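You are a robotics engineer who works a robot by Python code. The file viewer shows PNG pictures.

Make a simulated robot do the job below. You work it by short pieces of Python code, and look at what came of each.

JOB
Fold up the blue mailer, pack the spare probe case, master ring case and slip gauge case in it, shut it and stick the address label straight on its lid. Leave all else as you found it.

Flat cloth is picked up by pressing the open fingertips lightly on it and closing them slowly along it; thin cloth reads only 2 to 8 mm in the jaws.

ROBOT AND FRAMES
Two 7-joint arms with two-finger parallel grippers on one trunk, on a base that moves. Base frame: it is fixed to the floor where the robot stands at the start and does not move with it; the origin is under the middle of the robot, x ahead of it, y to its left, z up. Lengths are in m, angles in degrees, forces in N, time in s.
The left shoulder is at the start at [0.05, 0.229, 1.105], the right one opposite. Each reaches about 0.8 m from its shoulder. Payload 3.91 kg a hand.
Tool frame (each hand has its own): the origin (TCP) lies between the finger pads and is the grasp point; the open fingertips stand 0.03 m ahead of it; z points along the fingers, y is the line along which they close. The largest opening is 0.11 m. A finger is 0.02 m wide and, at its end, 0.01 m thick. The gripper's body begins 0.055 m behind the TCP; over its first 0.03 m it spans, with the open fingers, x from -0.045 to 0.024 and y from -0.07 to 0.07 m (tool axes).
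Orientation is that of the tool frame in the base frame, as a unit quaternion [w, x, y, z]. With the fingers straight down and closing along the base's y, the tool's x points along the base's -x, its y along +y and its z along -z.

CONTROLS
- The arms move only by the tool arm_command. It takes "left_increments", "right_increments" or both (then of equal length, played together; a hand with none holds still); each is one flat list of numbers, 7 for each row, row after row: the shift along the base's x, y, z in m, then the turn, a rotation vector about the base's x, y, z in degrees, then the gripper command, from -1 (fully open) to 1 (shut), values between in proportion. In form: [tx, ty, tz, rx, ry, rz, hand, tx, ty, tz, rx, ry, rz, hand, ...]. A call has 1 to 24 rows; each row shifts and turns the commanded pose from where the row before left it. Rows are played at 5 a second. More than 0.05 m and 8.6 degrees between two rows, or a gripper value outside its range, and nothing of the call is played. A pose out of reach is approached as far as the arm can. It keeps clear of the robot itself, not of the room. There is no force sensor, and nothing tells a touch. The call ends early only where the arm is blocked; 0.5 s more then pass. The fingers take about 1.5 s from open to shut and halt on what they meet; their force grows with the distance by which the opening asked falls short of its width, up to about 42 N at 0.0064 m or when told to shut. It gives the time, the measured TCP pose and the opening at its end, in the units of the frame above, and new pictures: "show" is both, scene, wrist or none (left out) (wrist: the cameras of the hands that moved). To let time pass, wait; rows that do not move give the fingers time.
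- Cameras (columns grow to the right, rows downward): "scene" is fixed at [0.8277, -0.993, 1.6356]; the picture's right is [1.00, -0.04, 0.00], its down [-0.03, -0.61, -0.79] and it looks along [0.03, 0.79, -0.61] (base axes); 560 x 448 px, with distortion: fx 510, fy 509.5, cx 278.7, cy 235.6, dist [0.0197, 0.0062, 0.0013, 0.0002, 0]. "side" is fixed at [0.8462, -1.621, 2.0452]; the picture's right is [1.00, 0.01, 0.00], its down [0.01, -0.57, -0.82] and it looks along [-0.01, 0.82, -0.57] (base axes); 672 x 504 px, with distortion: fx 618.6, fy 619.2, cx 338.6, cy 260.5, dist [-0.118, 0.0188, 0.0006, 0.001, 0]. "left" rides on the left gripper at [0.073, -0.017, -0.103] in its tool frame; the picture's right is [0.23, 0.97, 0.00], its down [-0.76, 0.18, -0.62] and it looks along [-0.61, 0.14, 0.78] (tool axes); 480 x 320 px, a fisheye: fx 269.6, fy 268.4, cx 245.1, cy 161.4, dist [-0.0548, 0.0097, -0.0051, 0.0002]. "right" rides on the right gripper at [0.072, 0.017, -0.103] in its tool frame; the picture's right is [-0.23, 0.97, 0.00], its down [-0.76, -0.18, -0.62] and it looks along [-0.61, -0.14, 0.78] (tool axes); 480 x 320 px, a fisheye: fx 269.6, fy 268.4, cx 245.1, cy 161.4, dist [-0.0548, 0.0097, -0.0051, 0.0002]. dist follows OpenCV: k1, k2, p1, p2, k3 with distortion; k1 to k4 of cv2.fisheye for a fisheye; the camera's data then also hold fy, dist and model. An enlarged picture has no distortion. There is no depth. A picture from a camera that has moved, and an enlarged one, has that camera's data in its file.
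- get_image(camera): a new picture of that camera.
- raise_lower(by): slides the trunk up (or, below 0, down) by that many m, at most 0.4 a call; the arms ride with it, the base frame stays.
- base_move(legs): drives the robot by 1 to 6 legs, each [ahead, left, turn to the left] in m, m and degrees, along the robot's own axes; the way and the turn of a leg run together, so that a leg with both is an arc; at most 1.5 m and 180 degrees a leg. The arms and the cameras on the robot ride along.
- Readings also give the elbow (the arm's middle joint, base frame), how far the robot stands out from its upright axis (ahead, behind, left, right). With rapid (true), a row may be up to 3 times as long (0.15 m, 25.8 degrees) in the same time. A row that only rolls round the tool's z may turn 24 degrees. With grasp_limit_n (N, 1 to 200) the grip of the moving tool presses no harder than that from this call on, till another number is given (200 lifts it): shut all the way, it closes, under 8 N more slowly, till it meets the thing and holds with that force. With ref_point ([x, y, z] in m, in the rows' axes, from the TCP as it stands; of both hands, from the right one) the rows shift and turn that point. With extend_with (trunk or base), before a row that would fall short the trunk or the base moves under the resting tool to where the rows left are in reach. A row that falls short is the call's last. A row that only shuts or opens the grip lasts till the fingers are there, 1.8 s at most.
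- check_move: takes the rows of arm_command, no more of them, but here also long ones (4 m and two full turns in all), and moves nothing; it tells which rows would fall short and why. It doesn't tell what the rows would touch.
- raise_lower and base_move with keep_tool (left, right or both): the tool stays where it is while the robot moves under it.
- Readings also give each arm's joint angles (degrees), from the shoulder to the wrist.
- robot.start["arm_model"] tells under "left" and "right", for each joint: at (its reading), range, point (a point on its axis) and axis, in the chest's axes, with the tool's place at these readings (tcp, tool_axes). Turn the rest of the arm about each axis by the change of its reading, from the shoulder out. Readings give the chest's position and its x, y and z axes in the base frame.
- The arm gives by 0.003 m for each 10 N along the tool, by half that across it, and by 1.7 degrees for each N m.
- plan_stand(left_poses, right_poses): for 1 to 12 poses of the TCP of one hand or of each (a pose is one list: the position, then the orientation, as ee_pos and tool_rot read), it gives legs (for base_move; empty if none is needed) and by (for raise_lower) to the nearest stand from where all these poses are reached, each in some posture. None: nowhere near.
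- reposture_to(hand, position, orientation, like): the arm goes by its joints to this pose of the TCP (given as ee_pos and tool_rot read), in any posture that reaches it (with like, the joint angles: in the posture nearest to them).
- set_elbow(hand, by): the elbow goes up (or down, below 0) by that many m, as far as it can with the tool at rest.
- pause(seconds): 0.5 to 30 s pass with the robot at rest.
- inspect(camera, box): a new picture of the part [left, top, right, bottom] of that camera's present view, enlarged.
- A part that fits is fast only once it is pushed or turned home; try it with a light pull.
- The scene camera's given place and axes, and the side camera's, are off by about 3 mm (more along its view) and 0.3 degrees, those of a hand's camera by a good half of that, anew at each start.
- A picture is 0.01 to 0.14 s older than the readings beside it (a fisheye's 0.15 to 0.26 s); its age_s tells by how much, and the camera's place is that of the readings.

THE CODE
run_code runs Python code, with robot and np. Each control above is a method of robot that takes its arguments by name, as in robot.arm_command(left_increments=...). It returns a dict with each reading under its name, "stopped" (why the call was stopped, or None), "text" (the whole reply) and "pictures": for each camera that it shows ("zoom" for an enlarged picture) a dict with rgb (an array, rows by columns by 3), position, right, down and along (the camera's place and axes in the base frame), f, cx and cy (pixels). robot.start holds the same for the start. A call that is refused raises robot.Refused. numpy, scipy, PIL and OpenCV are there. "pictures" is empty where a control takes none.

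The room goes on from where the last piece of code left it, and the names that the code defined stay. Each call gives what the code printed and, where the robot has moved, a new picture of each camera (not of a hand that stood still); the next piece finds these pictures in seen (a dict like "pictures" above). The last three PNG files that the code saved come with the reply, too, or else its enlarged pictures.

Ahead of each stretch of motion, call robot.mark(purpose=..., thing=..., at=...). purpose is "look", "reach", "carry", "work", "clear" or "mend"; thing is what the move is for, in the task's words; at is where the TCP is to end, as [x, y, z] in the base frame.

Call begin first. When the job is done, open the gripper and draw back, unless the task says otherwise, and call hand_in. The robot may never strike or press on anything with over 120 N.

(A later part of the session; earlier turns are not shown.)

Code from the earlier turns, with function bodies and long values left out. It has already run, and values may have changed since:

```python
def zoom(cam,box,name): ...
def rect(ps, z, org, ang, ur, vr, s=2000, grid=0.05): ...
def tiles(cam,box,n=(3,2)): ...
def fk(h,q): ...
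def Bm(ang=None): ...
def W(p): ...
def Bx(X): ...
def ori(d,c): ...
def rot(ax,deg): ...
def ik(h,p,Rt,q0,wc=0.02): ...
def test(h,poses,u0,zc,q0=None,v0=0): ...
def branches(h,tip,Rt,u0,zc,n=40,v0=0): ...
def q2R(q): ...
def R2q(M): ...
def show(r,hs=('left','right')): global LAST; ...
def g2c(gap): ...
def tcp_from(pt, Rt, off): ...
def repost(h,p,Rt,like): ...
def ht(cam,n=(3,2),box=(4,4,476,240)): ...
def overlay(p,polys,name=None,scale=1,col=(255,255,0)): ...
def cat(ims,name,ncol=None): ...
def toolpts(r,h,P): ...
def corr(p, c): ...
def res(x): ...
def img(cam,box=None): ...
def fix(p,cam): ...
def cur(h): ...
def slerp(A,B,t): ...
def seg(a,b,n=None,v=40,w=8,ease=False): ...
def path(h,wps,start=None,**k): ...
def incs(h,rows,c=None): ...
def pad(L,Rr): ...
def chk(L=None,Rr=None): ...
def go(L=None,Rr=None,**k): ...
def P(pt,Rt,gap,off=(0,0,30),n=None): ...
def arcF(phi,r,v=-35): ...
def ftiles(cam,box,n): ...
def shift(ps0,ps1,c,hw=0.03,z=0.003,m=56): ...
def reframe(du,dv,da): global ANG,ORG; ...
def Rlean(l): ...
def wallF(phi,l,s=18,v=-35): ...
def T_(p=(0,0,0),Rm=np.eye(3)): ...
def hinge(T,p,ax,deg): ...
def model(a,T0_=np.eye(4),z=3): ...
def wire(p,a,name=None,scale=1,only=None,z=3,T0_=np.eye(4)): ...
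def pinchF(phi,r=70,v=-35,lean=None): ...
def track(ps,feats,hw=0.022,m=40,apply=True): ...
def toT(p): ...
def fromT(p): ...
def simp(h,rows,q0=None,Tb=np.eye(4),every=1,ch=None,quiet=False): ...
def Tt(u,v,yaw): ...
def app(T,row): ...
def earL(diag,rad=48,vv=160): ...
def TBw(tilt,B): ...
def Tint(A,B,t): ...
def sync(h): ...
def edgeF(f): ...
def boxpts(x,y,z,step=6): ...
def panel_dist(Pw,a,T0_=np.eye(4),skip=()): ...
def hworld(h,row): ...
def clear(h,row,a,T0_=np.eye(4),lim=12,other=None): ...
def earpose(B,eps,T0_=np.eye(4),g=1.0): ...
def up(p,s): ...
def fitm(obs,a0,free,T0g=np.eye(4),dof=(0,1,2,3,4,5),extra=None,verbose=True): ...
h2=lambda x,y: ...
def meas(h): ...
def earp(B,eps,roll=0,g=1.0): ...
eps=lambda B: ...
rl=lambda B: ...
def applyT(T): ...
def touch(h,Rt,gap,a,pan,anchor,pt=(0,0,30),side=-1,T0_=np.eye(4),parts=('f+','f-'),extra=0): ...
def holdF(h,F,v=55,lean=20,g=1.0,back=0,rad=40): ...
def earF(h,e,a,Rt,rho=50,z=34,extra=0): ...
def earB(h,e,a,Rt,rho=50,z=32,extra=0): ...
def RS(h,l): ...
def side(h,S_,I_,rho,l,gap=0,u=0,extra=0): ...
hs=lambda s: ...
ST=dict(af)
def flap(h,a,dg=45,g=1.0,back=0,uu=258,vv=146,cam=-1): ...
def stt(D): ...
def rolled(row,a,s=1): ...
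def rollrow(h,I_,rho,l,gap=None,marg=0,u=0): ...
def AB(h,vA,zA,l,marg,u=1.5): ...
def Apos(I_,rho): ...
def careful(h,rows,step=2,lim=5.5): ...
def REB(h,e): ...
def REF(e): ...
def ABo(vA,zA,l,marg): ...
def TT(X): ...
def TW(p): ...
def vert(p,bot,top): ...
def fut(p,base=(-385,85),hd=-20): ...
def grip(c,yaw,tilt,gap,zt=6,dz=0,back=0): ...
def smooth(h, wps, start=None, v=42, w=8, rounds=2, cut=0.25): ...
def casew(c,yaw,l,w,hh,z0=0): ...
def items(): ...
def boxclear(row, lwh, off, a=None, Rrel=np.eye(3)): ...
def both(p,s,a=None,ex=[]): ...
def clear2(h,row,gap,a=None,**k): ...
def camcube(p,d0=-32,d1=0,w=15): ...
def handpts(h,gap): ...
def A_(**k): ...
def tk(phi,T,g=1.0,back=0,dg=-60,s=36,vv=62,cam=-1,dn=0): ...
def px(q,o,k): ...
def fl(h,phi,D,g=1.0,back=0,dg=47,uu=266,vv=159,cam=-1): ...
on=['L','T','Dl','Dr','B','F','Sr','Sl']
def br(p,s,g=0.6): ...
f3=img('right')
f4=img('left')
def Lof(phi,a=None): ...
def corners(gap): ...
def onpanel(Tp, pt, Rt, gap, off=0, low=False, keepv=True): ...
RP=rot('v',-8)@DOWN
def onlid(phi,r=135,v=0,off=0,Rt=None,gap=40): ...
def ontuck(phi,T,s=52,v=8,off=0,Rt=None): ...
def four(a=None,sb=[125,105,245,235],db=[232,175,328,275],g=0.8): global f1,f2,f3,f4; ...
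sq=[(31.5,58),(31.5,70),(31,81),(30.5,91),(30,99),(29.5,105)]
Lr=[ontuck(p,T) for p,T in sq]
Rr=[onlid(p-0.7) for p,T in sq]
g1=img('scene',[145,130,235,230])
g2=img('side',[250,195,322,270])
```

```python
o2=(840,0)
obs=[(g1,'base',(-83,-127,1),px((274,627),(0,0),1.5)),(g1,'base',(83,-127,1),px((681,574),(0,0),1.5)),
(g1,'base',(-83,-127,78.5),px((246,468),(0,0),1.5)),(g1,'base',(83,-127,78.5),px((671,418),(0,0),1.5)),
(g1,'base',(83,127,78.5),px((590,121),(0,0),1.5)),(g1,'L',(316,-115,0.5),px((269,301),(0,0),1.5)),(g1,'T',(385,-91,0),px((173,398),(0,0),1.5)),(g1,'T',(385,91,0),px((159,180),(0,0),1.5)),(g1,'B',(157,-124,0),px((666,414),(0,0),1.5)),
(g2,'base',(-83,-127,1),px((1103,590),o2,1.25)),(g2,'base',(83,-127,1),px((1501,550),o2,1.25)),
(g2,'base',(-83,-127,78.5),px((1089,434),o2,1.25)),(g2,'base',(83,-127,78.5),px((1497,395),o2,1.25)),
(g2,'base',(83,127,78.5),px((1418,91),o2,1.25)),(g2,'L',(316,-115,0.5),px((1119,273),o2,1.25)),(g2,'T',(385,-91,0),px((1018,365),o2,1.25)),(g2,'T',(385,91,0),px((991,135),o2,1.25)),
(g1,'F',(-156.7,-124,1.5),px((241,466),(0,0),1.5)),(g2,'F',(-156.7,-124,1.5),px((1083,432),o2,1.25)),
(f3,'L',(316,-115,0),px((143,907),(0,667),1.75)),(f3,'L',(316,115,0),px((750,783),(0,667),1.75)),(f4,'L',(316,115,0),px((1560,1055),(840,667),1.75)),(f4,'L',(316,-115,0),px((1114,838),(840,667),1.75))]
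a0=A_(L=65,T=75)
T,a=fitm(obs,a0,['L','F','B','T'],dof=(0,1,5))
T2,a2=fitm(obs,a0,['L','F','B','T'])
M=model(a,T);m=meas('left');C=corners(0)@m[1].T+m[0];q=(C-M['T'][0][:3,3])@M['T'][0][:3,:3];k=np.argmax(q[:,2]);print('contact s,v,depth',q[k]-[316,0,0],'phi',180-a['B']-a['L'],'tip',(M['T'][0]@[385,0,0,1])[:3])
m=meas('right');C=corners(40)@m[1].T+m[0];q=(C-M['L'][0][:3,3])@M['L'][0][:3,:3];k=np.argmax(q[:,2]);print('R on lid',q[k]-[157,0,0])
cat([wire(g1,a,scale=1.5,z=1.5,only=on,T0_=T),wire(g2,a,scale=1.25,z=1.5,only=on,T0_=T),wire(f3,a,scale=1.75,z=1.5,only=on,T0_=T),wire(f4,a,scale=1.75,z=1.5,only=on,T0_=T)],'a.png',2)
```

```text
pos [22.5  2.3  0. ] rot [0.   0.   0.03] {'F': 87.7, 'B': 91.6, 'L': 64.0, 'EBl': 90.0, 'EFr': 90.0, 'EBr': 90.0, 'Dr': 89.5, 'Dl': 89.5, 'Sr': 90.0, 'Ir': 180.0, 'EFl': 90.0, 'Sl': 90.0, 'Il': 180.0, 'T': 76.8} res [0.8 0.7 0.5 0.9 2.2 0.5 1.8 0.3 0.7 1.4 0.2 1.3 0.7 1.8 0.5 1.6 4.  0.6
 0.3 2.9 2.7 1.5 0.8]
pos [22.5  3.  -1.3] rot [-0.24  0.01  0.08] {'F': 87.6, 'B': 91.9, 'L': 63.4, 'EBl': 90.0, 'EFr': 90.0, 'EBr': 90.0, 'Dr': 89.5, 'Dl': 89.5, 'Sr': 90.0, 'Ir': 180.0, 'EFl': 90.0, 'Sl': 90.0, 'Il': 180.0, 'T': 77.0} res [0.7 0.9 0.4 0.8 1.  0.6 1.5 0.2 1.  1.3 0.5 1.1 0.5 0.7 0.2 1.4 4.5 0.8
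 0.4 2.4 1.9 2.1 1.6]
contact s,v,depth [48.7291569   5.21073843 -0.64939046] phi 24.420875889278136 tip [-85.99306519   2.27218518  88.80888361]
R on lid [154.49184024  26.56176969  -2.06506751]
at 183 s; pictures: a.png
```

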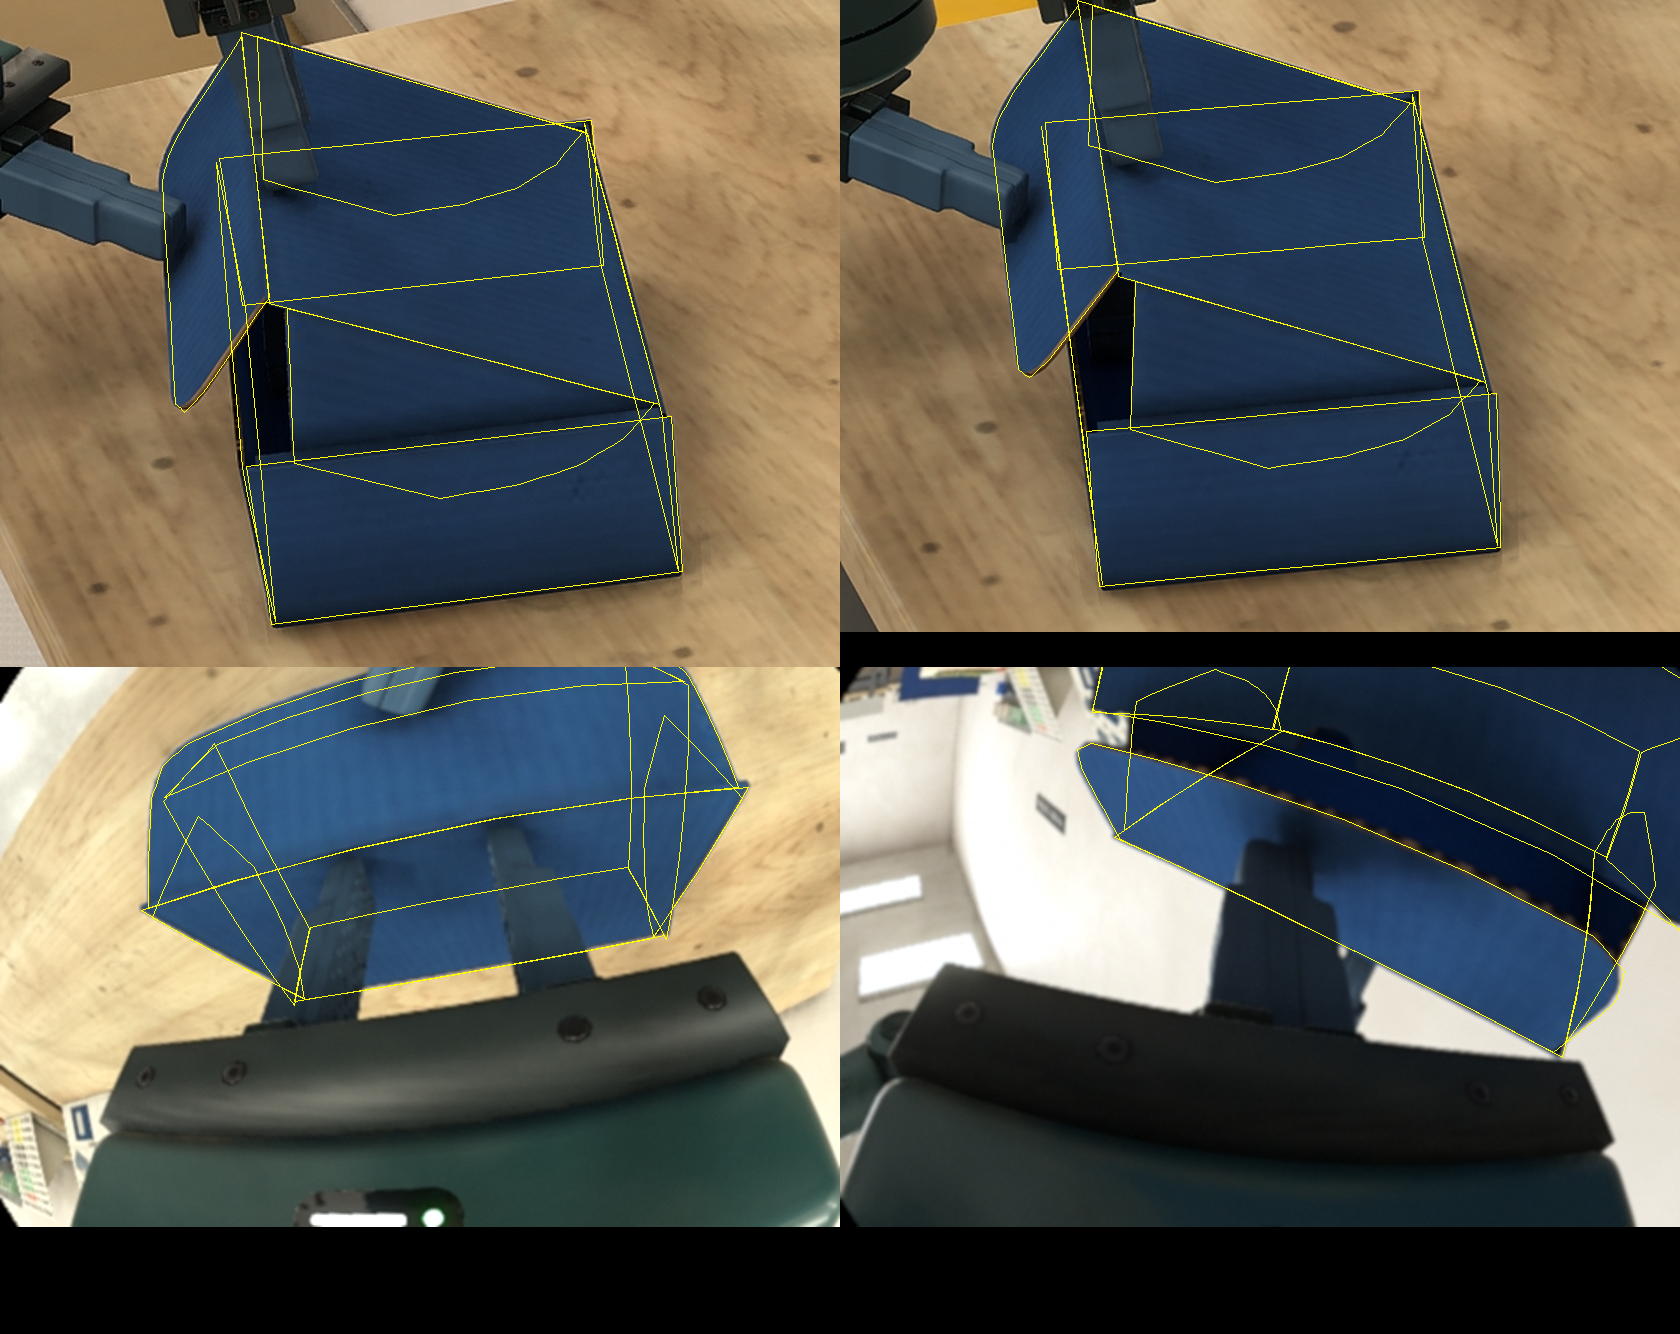

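```python
applyT(T);ST.update(F=87.7,B=91.6,L=64,T=76.8)
c=cur('right')
uc=79.6+1.5+12.7-1.2
Rr=smooth('right',[P((-35,0,158),RP,44),P((uc+6,0,122),RP,60),P((uc+9,0,80),RP,60),P((uc+5,0,58),RP,60)],v=36)
pull=[P((uc-d,0,58),RP,60) for d in (0,6,12,17.5,22.5)]
for i,row in enumerate(Rr): print(i,np.round(row[0]+30*row[1][:,2]),clear('right',row,ST,lim=24,other=cur('left')))
print(clear('right',pull[-1],A_(L=Lof(29),T=105),T0_=T_((-22.5,0,0),np.eye(3)),lim=40,other=cur('left')))
q=simp('right',Rr+pull,every=3);rc=chk(None,Rr+pull)
if 'every row' in rc['text']:
    robot.mark(purpose='mend',thing='blue mailer (brace its back wall so that the tuck flap bends)',at=[float(x) for x in W(pull[-1][0])])
    r=go(None,Rr+pull)
    reframe(-22.5,0,0);ST.update(L=Lof(28.5),T=105)
    four()
```

```text
0 [-19.  -0. 152.] ['f+-L 20', 'f--L 20', 'hands 70']
1 [ 16.   0. 144.] ['hands 101']
2 [ 50.   0. 135.] ['hands 128']
3 [ 83.   0. 121.] ['hands 130']
4 [101.   0.  93.] ['f+-B 18', 'f+-L 17', 'f--B 18', 'f--L 17', 'hands 120']
5 [98.  0. 58.] ['f+-B 4', 'f+-L 5', 'f--B 4', 'f--L 5', 'hands 93']
['f+-B 0', 'f+-L 0', 'f--B 0', 'f--L 0', 'body-L 40', 'cam-L 36', 'hands 74']
  0 e 0 0 [ 98.   9. -96.  80.  92. -84.  70.] elbow [-172. -274.  385.]
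  3 e 0 0 [ 92.  -5. -97.  42.  91. -82.  46.] elbow [-171. -201.  351.]
  6 e 0 0 [ 85.  -9. -95.  32.  86. -77.  42.] elbow [-176. -180.  312.]
  9 e 0 0 [ 84.  -4. -94.  44.  83. -78.  48.] elbow [-172. -206.  311.]
  10 e 0 0 [ 84.  -3. -94.  46.  82. -78.  50.] elbow [-171. -212.  310.]
check 11 rows: every row is in reach
t 185.4 stopped None
  l tcp [-125.4   14.3  119. ] tip [-101.    -2.5  114.2] z [ 0.81 -0.56 -0.16] x [-0.13  0.09 -0.99] gap 0.0 [  68.   42. -114.  131.  -37.  -63.  104.]
  r tcp [71.  -0.5 88.6] tip [75.4 -0.6 58.9] z [ 0.15 -0.   -0.99] x [-0.99  0.01 -0.15] gap 60.0 [  88.   -4. -102.   45.   90.  -75.   50.]
   err right [ 5.1 -0.5  0.9] [-0.2 -0.4 -0.3]
at 185 s; pictures: scene, right, side, a.png
```

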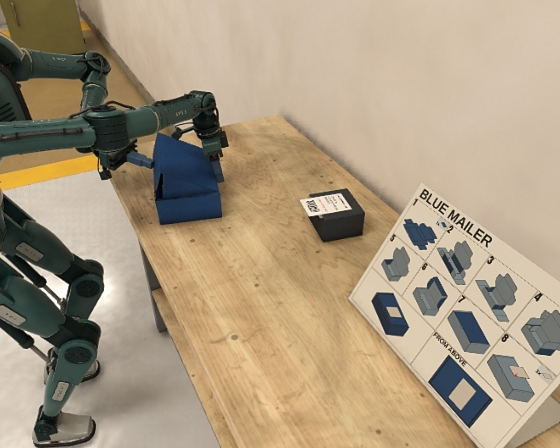

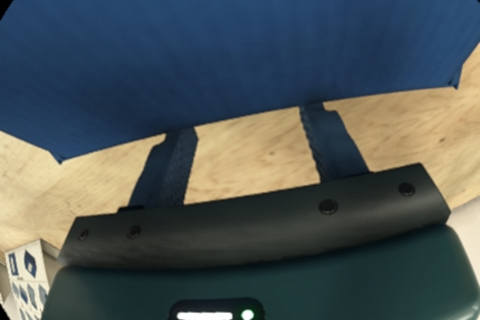

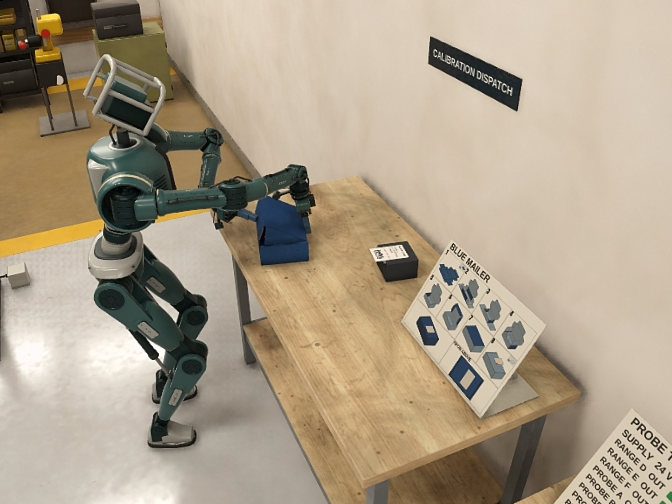

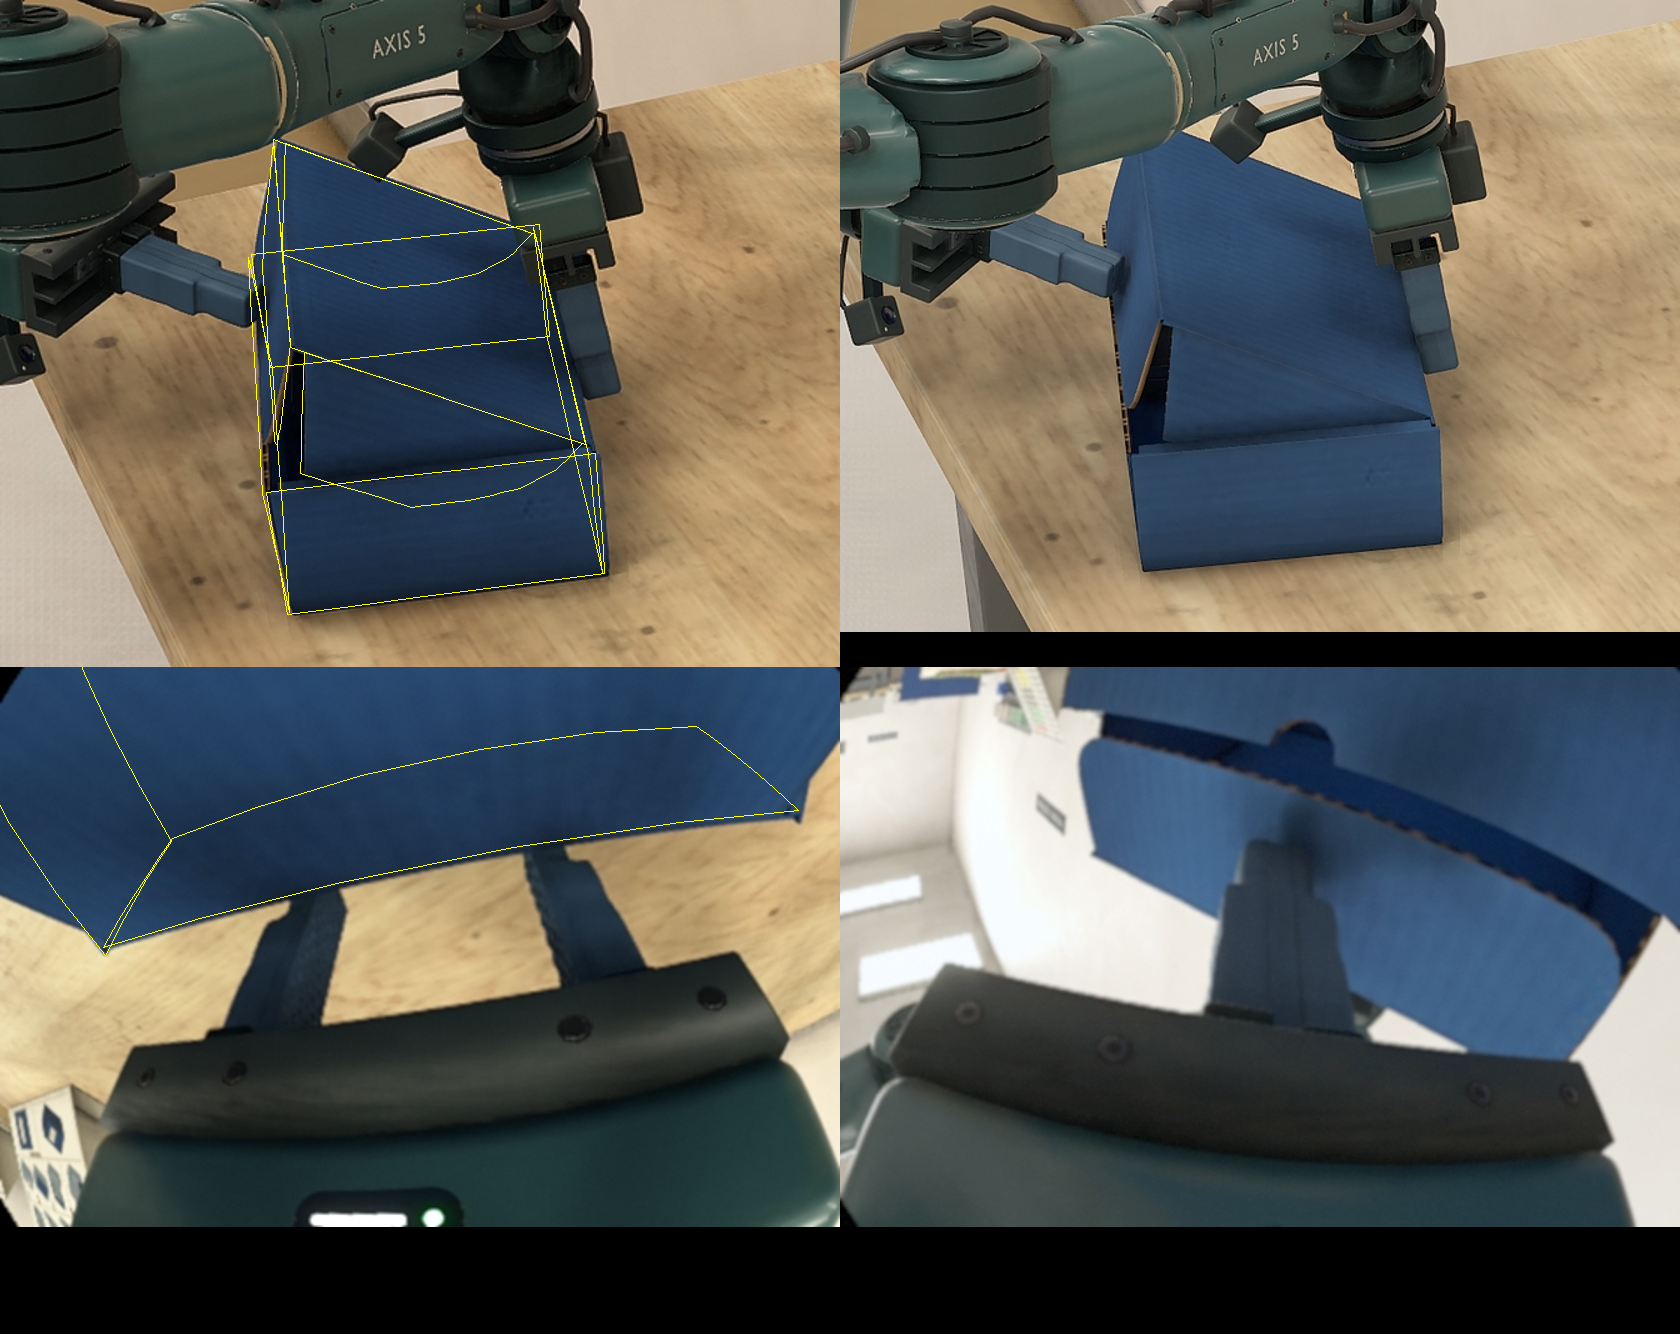

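```python
g1=img('scene',[140,165,185,205]);g2=img('side',[245,218,280,253]);g3=img('scene',[145,130,235,230]);g4=img('side',[250,195,322,270])
cat([br(g1,1.5,.75),br(g2,1.25,.75),br(g3,1.5,.75),br(g4,1.25,.75)],'a.png',2)
```

```text
at 185 s; pictures: a.png
```

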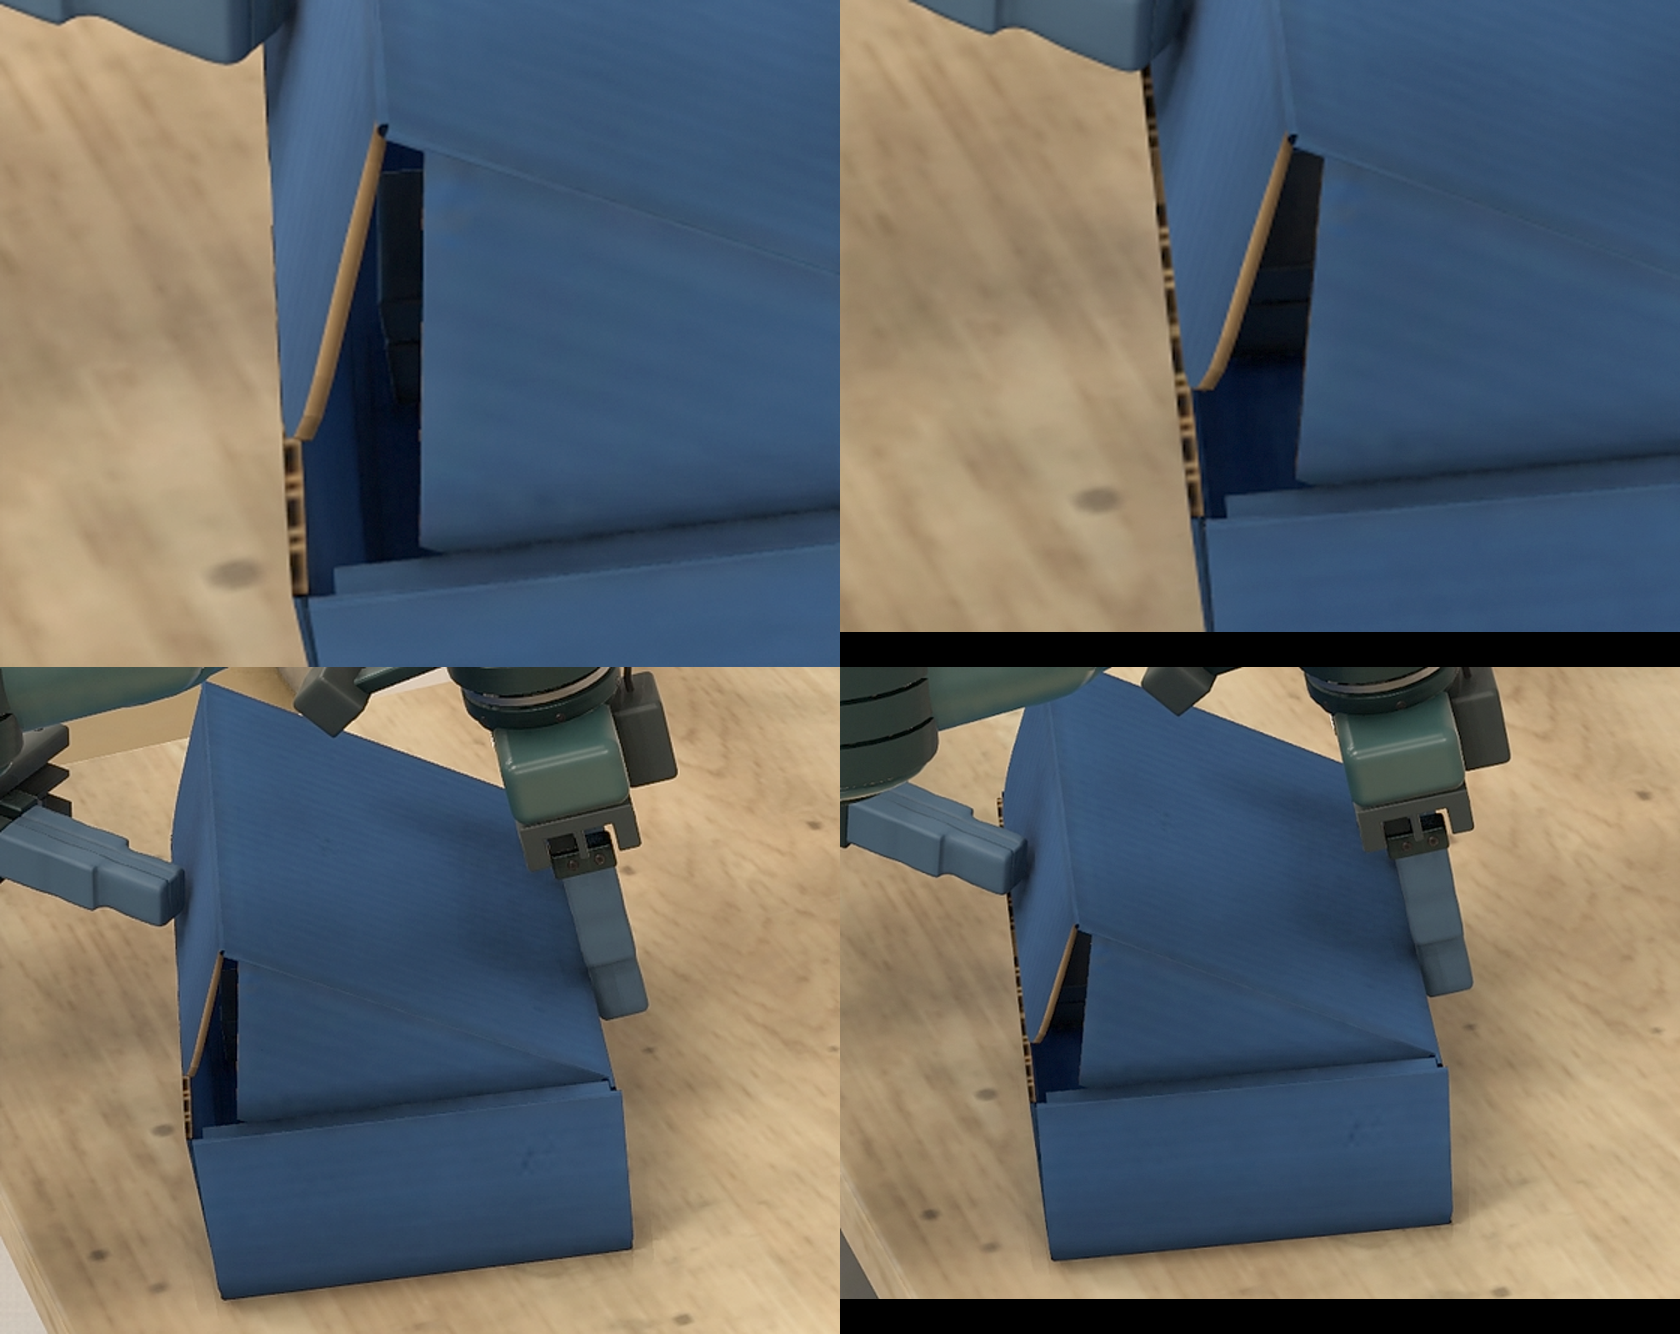

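```python
o3=(0,667);o4=(840,667)
obs=[(g3,'base',(-83,-127,1),px((222,1298),o3,1.5)),(g3,'base',(83,-127,1),px((632,1247),o3,1.5)),(g3,'base',(-83,-127,78.5),px((192,1140),o3,1.5)),(g3,'base',(83,-127,78.5),px((621,1091),o3,1.5)),
(g3,'L',(316,-115,0.5),px((223,955),o3,1.5)),(g3,'L',(316,115,0.5),px((205,683),o3,1.5)),(g3,'B',(157,-124,0),px((617,1087),o3,1.5)),
(g4,'base',(-83,-127,1),px((1053,1260),o4,1.25)),(g4,'base',(83,-127,1),px((1452,1222),o4,1.25)),(g4,'base',(-83,-127,78.5),px((1037,1104),o4,1.25)),(g4,'base',(83,-127,78.5),px((1447,1067),o4,1.25)),(g4,'L',(316,-115,0.5),px((1078,927),o4,1.25)),
(g1,'T',(379,-105,0),px((296,437),(0,0),1.5)),(g1,'T',(316,-110.5,0),px((376,128),(0,0),1.5)),(g1,'F',(-156.7,-124,1.5),px((300,596),(0,0),1.5)),(g1,'T',(385,-91,0),px((283,425),(0,0),1.5)),
(g2,'T',(379,-105,0),px((1198,390),o2,1.25)),(g2,'T',(316,-110.5,0),px((1287,136),o2,1.25)),(g2,'F',(-156.7,-124,1.5),px((1196,516),o2,1.25)),
(f4,'L',(316,-115,0),px((1093,855),(840,667),1.75)),(f4,'F',(-156.7,-124,0),px((1064,709),(840,667),1.75))]
T,a=fitm(obs,ST,['L','F','B','T'],dof=(0,1,5))
M=model(a,T);m=meas('left');C=corners(0)@m[1].T+m[0];q=(C-M['T'][0][:3,3])@M['T'][0][:3,:3];k=np.argmax(q[:,2]);print('contact s,v,depth',q[k]-[316,0,0],'phi',180-a['B']-a['L'],'tip',(M['T'][0]@[385,0,0,1])[:3],'wall inner top',(M['F'][0]@[-156.7,0,3,1])[:3])
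print(np.round(q-[316,0,0],1))
cat([wire(g1,a,scale=1.5,z=0,only=on,T0_=T),wire(g2,a,scale=1.25,z=0,only=on,T0_=T),wire(f3,a,scale=1.75,z=1.5,only=on,T0_=T),wire(f4,a,scale=1.75,z=0,only=on,T0_=T)],'a.png',2)
```

```text
pos [3.2 1.  0. ] rot [ 0.    0.   -0.39] {'F': 88.3, 'B': 90.9, 'L': 61.8, 'EBl': 90.0, 'EFr': 90.0, 'EBr': 90.0, 'Dr': 89.5, 'Dl': 89.5, 'Sr': 90.0, 'Ir': 180.0, 'EFl': 90.0, 'Sl': 90.0, 'Il': 180.0, 'T': 98.1} res [0.5 0.6 0.9 1.1 1.1 0.6 0.5 1.2 0.4 1.2 1.1 0.4 1.7 1.2 0.8 1.2 1.5 1.
 0.6 2.8 4.6]
contact s,v,depth [48.17755886  4.87826504 -0.38254384] phi 27.38586546472812 tip [-81.63821528   1.59325574  85.30311484] wall inner top [-79.29491393   1.57742297  76.51086271]
[[ 31.8  -4.9  -9.3]
 [ 33.4 -12.2 -13.9]
 [ 31.6  -4.1  -8.7]
 [ 30.    3.2  -4.1]
 [ 50.   -3.2  -5.6]
 [ 51.6 -10.5 -10.2]
 [ 49.8  -2.4  -5. ]
 [ 48.2   4.9  -0.4]]
at 185 s; pictures: a.png
```

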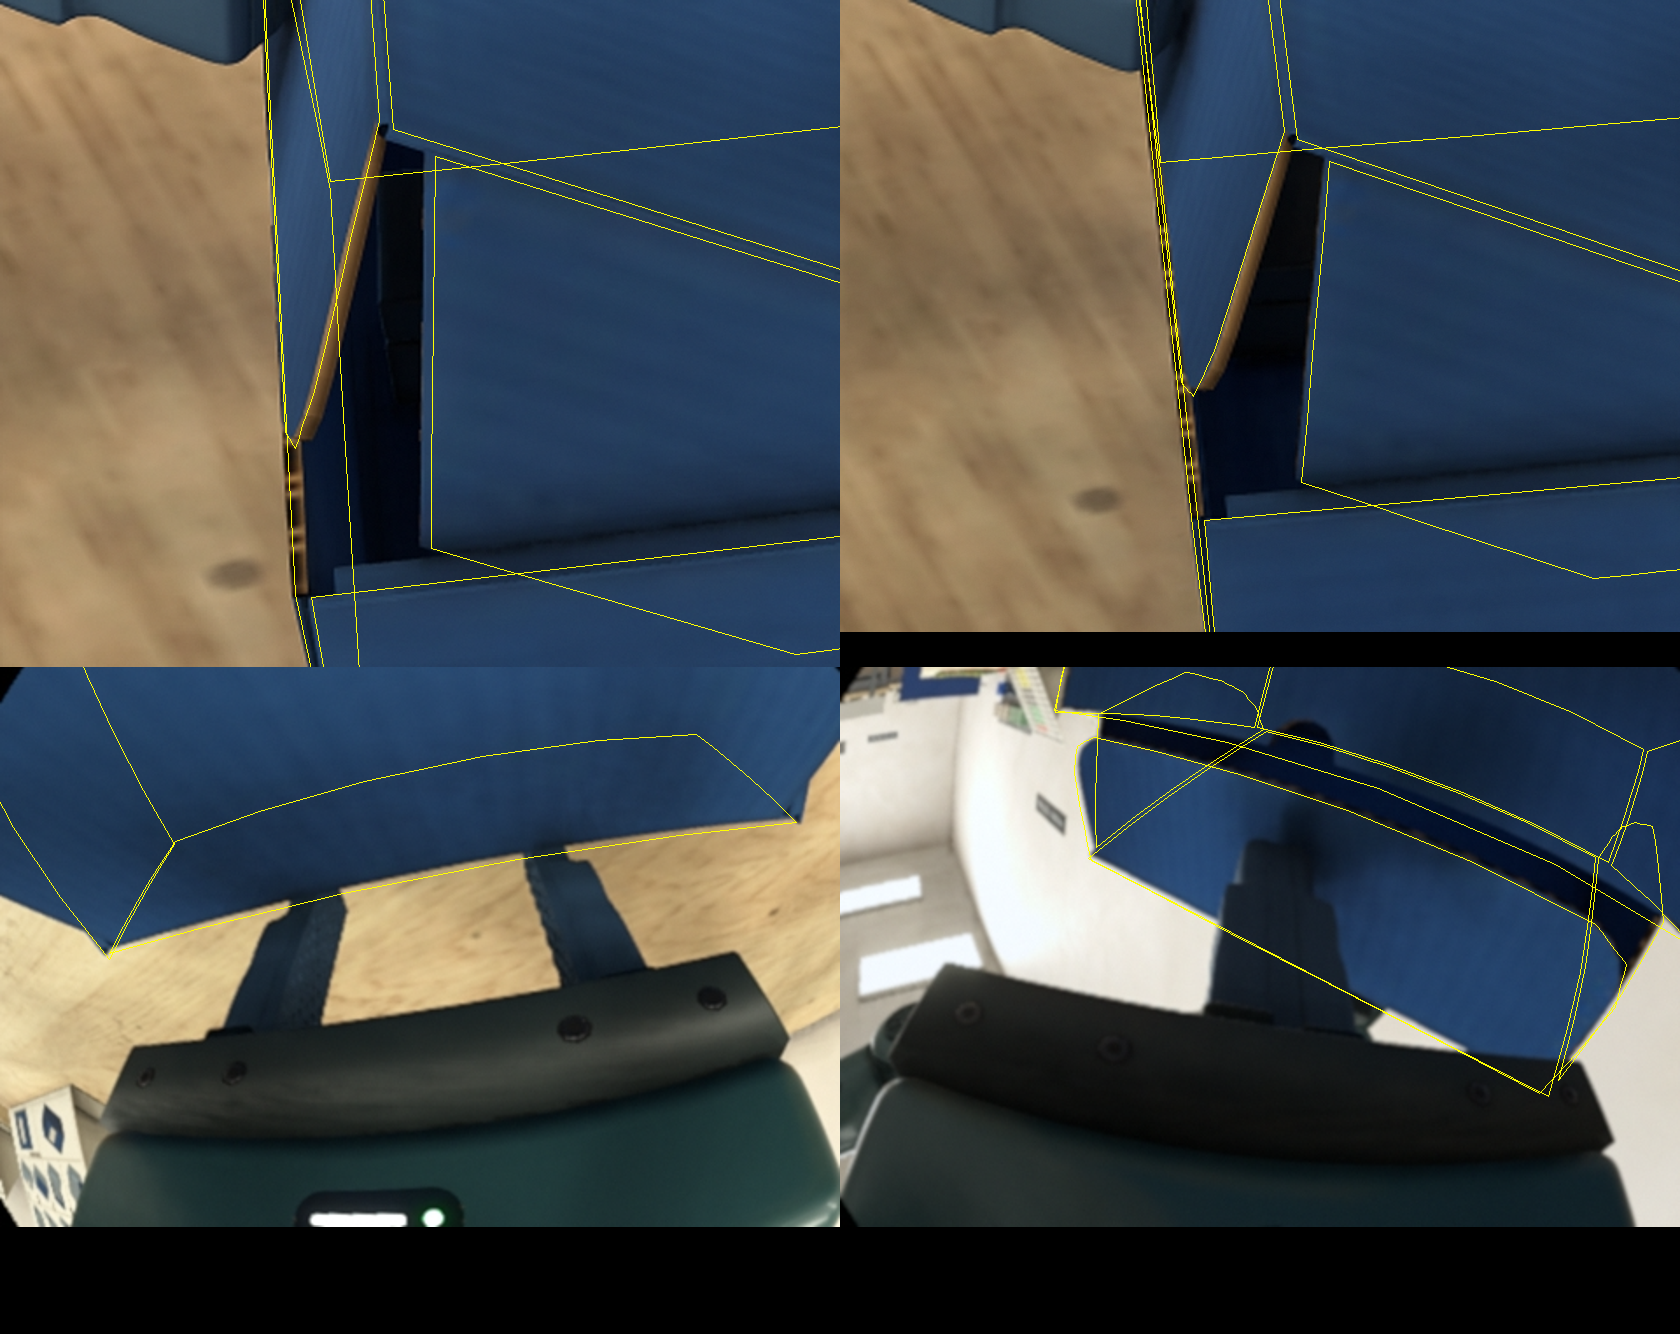

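```python
applyT(T);ST.update(F=88.3,B=90.9,L=61.8,T=98.1)
RLc=cur('left')[1]
def ot(p,T): return ontuck(p,T,s=48.2,v=4,Rt=RLc)
off=cur('left')[0]-ot(180-90.9-61.8,98.1)[0];print(off)
def tipof(p,T): return np.round((model(A_(L=Lof(p),T=T))['T'][0]@[385,0,0,1])[:3],1)
sq=[(27.5,102),(27,105),(25.3,105),(23.6,104.5),(22,103.5)]
for x in sq: print(x,tipof(*x),np.round(ot(*x)[0]+off-cur('left')[0],1))
print((model(ST)['F'][0]@[-156.7,0,3,1])[:3])
Lr=[(ot(*x)[0]+off,RLc,1.0) for x in sq]
robot.mark(purpose='work',thing='tuck flap of the blue mailer',at=[float(x) for x in W(Lr[-1][0])])
r=go(Lr,None)
ST.update(L=Lof(22),T=103.5)
g1=img('scene',[140,165,185,205]);g2=img('side',[245,218,280,253]);g3=img('scene',[145,130,235,230]);f4=img('left')
cat([br(g1,1.5,.75),br(g2,1.25,.75),wire(g3,ST,scale=1.5,z=0,only=on),br(f4,1.75,.7)],'a.png',2)
```

```text
[1.32184684 0.18191167 0.39973424]
(27.5, 102) [-80.4   0.   84.1] [ 3.2  0.  -0.5]
(27, 105) [-77.    0.   81.8] [ 5.4  0.  -2.5]
(25.3, 105) [-77.    0.   77.1] [ 4.7  0.  -7.1]
(23.6, 104.5) [-77.6   0.   72.6] [  3.8   0.  -11.6]
(22, 103.5) [-78.6   0.   68.3] [  2.5   0.  -15.8]
[-82.42562852   0.          76.51148888]
t 186.7 stopped None
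  l tcp [-102.7   12.6  102.9] tip [-78.1  -4.   98.2] z [ 0.82 -0.55 -0.16] x [-0.13  0.08 -0.99] gap 0.0 [  66.   41. -114.  128.  -40.  -62.  105.]
  r tcp [90.2 -0.9 88.6] tip [94.5 -1.  58.9] z [ 0.14 -0.   -0.99] x [-0.99 -0.   -0.14] gap 60.0 [  88.   -4. -102.   45.   90.  -75.   50.]
   err left [-0.4  1.  -0.2] [-0.2  0.  -0.5]
at 187 s; pictures: scene, left, side, a.png
```

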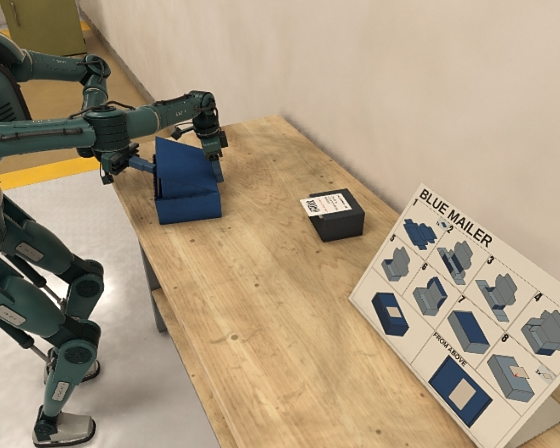

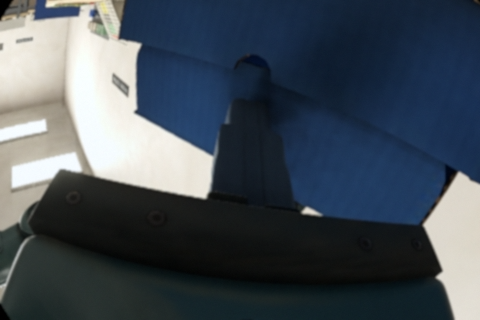

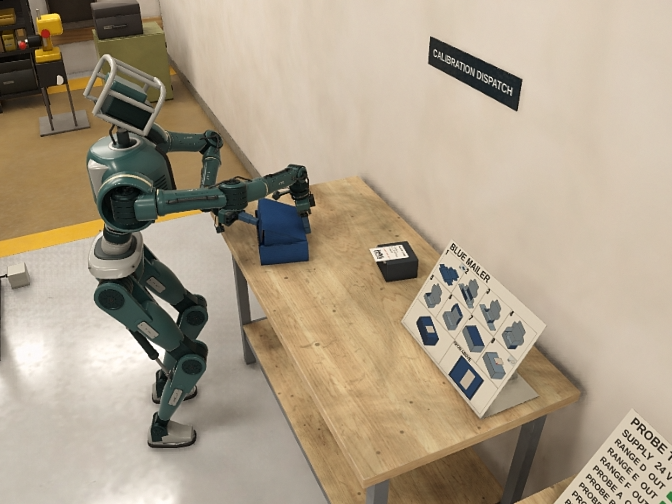

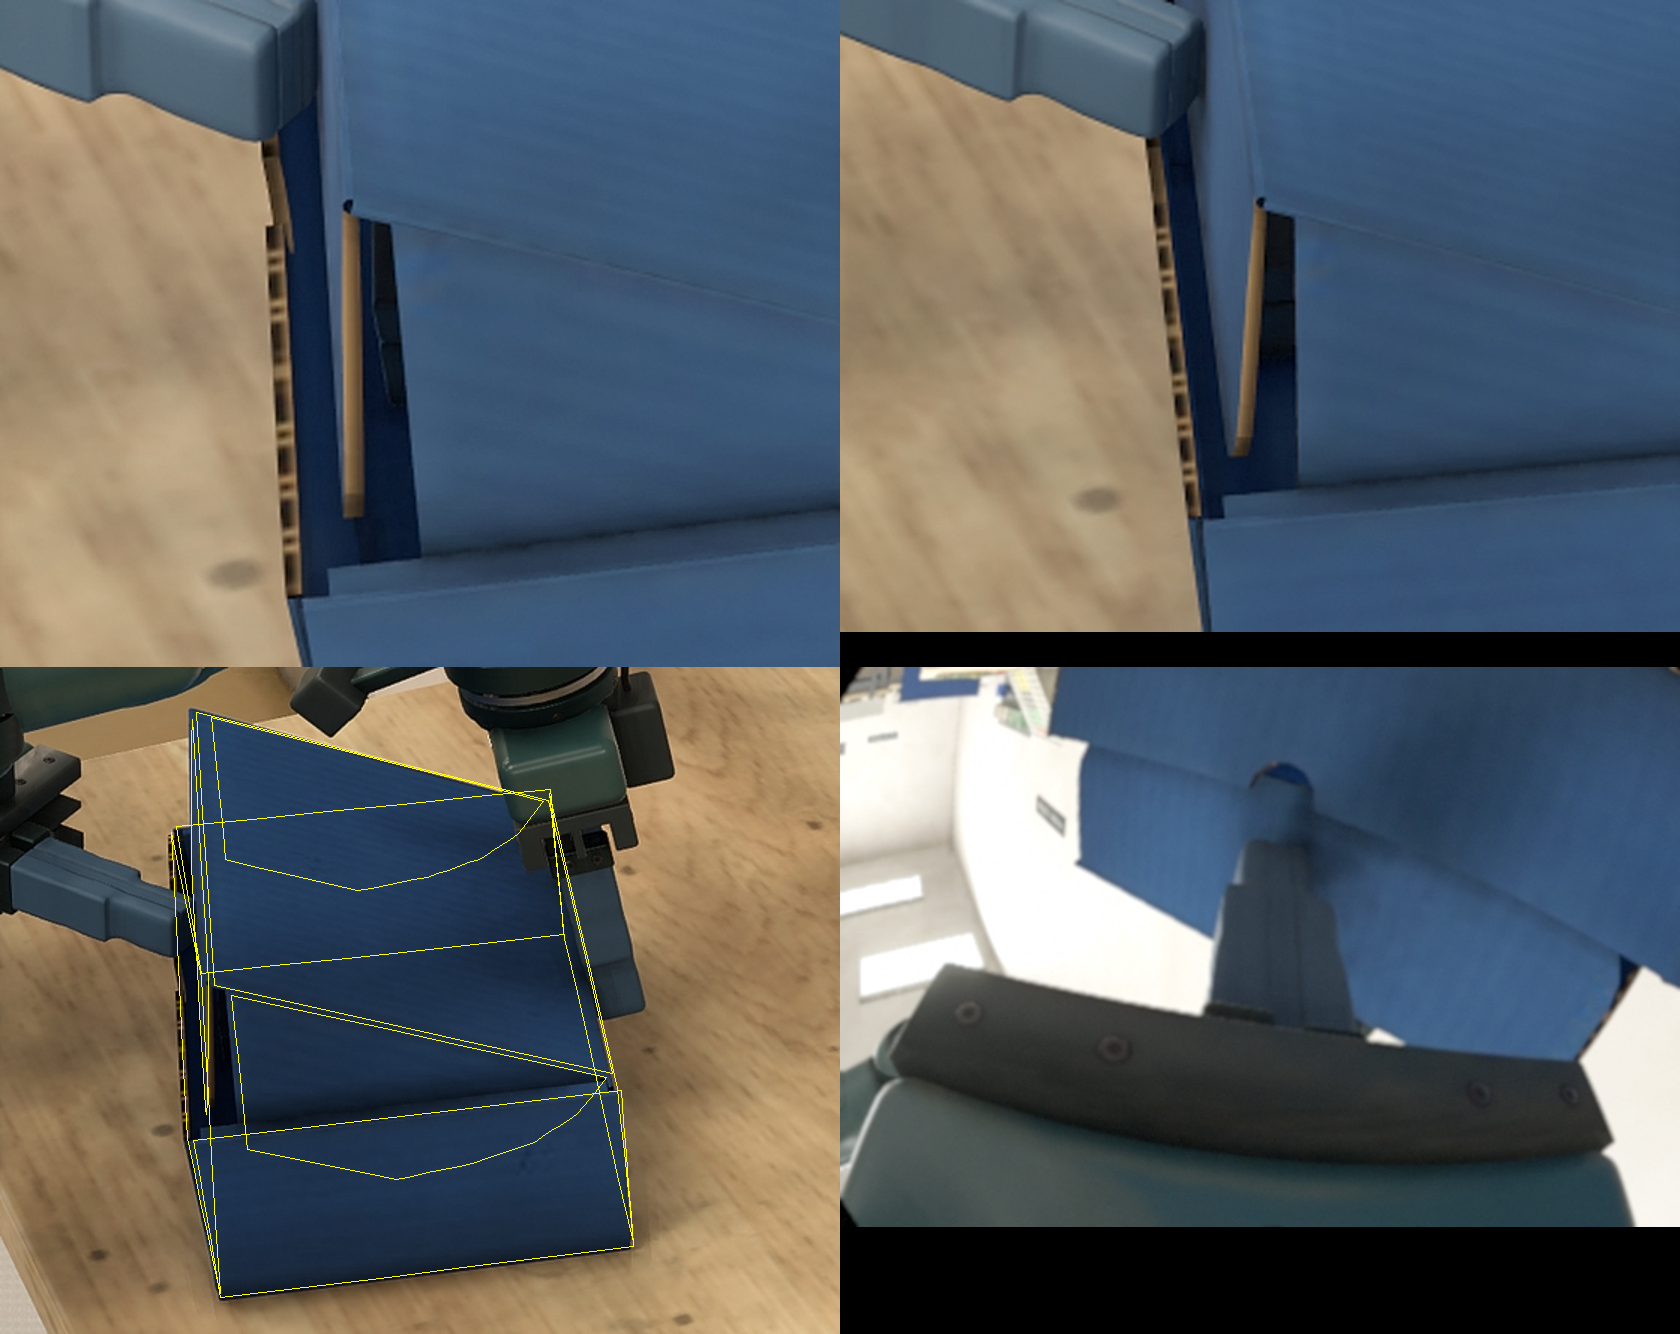

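```python
c=cur('left')
Lr=[(c[0]+d,c[1],1.0) for d in([-1.5,0,-3.5],[-3.5,0,-6.5])]
cr=cur('right')
Rr=[cr,cr,(cr[0]+[8,0,3],cr[1],cr[2])]
Rr+=smooth('right',[P((100,0,100),RP,60),P((20,0,140),RP,60),onlid(19.8,r=136,off=14,gap=60),onlid(19.8,r=136,off=2,gap=60)],start=Rr[-1],v=38)
for i,row in enumerate(Rr): print(i,np.round(row[0]+30*row[1][:,2]),clear('right',row,A_(L=Lof(20),T=100),lim=24,other=Lr[-1]))
robot.mark(purpose='reach',thing='lid of the blue mailer',at=[float(x) for x in W(Rr[-1][0])])
r=go(Lr,Rr)
ST.update(L=Lof(19.8),T=99)
g1=img('scene',[140,165,185,205]);g2=img('side',[245,218,280,253]);g3=img('scene',[145,130,235,230]);f4=img('left')
cat([br(g1,1.5,.75),br(g2,1.25,.75),wire(g3,ST,scale=1.5,z=0,only=on),br(f4,1.75,.7)],'a.png',2)
```

```text
0 [89. -0. 58.] ['f+-B 0', 'f+-L 0', 'f--B 0', 'f--L 0', 'hands 91']
1 [89. -0. 58.] ['f+-B 0', 'f+-L 0', 'f--B 0', 'f--L 0', 'hands 91']
2 [97. -0. 61.] ['f+-B 3', 'f+-L 4', 'f--B 3', 'f--L 4', 'hands 98']
3 [93. -0. 96.] ['f+-B 18', 'f+-L 17', 'f--B 18', 'f--L 17', 'hands 124']
4 [ 64.   0. 118.] ['hands 131']
5 [ 30.  -0. 133.] ['hands 102']
6 [ -6.  -0. 139.] ['f+-L 23', 'f--L 23', 'hands 73']
7 [-37.  -0. 127.] ['f+-L 1', 'f+-T 20', 'f--L 1', 'f--T 20', 'hands 44']
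t 189.3 stopped None
  l tcp [-106.7   12.1   96.7] tip [-82.1  -4.4  92. ] z [ 0.82 -0.55 -0.16] x [-0.13  0.09 -0.99] gap 0.0 [  64.   41. -115.  127.  -42.  -62.  106.]
  r tcp [-40.1  -0.4 156.5] tip [-35.9  -0.6 126.8] z [ 0.14 -0.01 -0.99] x [-0.99  0.   -0.14] gap 60.0 [ 96.  11. -98.  88.  88. -82.  78.]
   err left [-1.   0.5  0.1] [ 0.   0.  -0.1]
   err right [ 1.1 -0.4  0. ] [-0.3  0.1 -0.2]
at 189 s; pictures: scene, right, left, side, a.png
```

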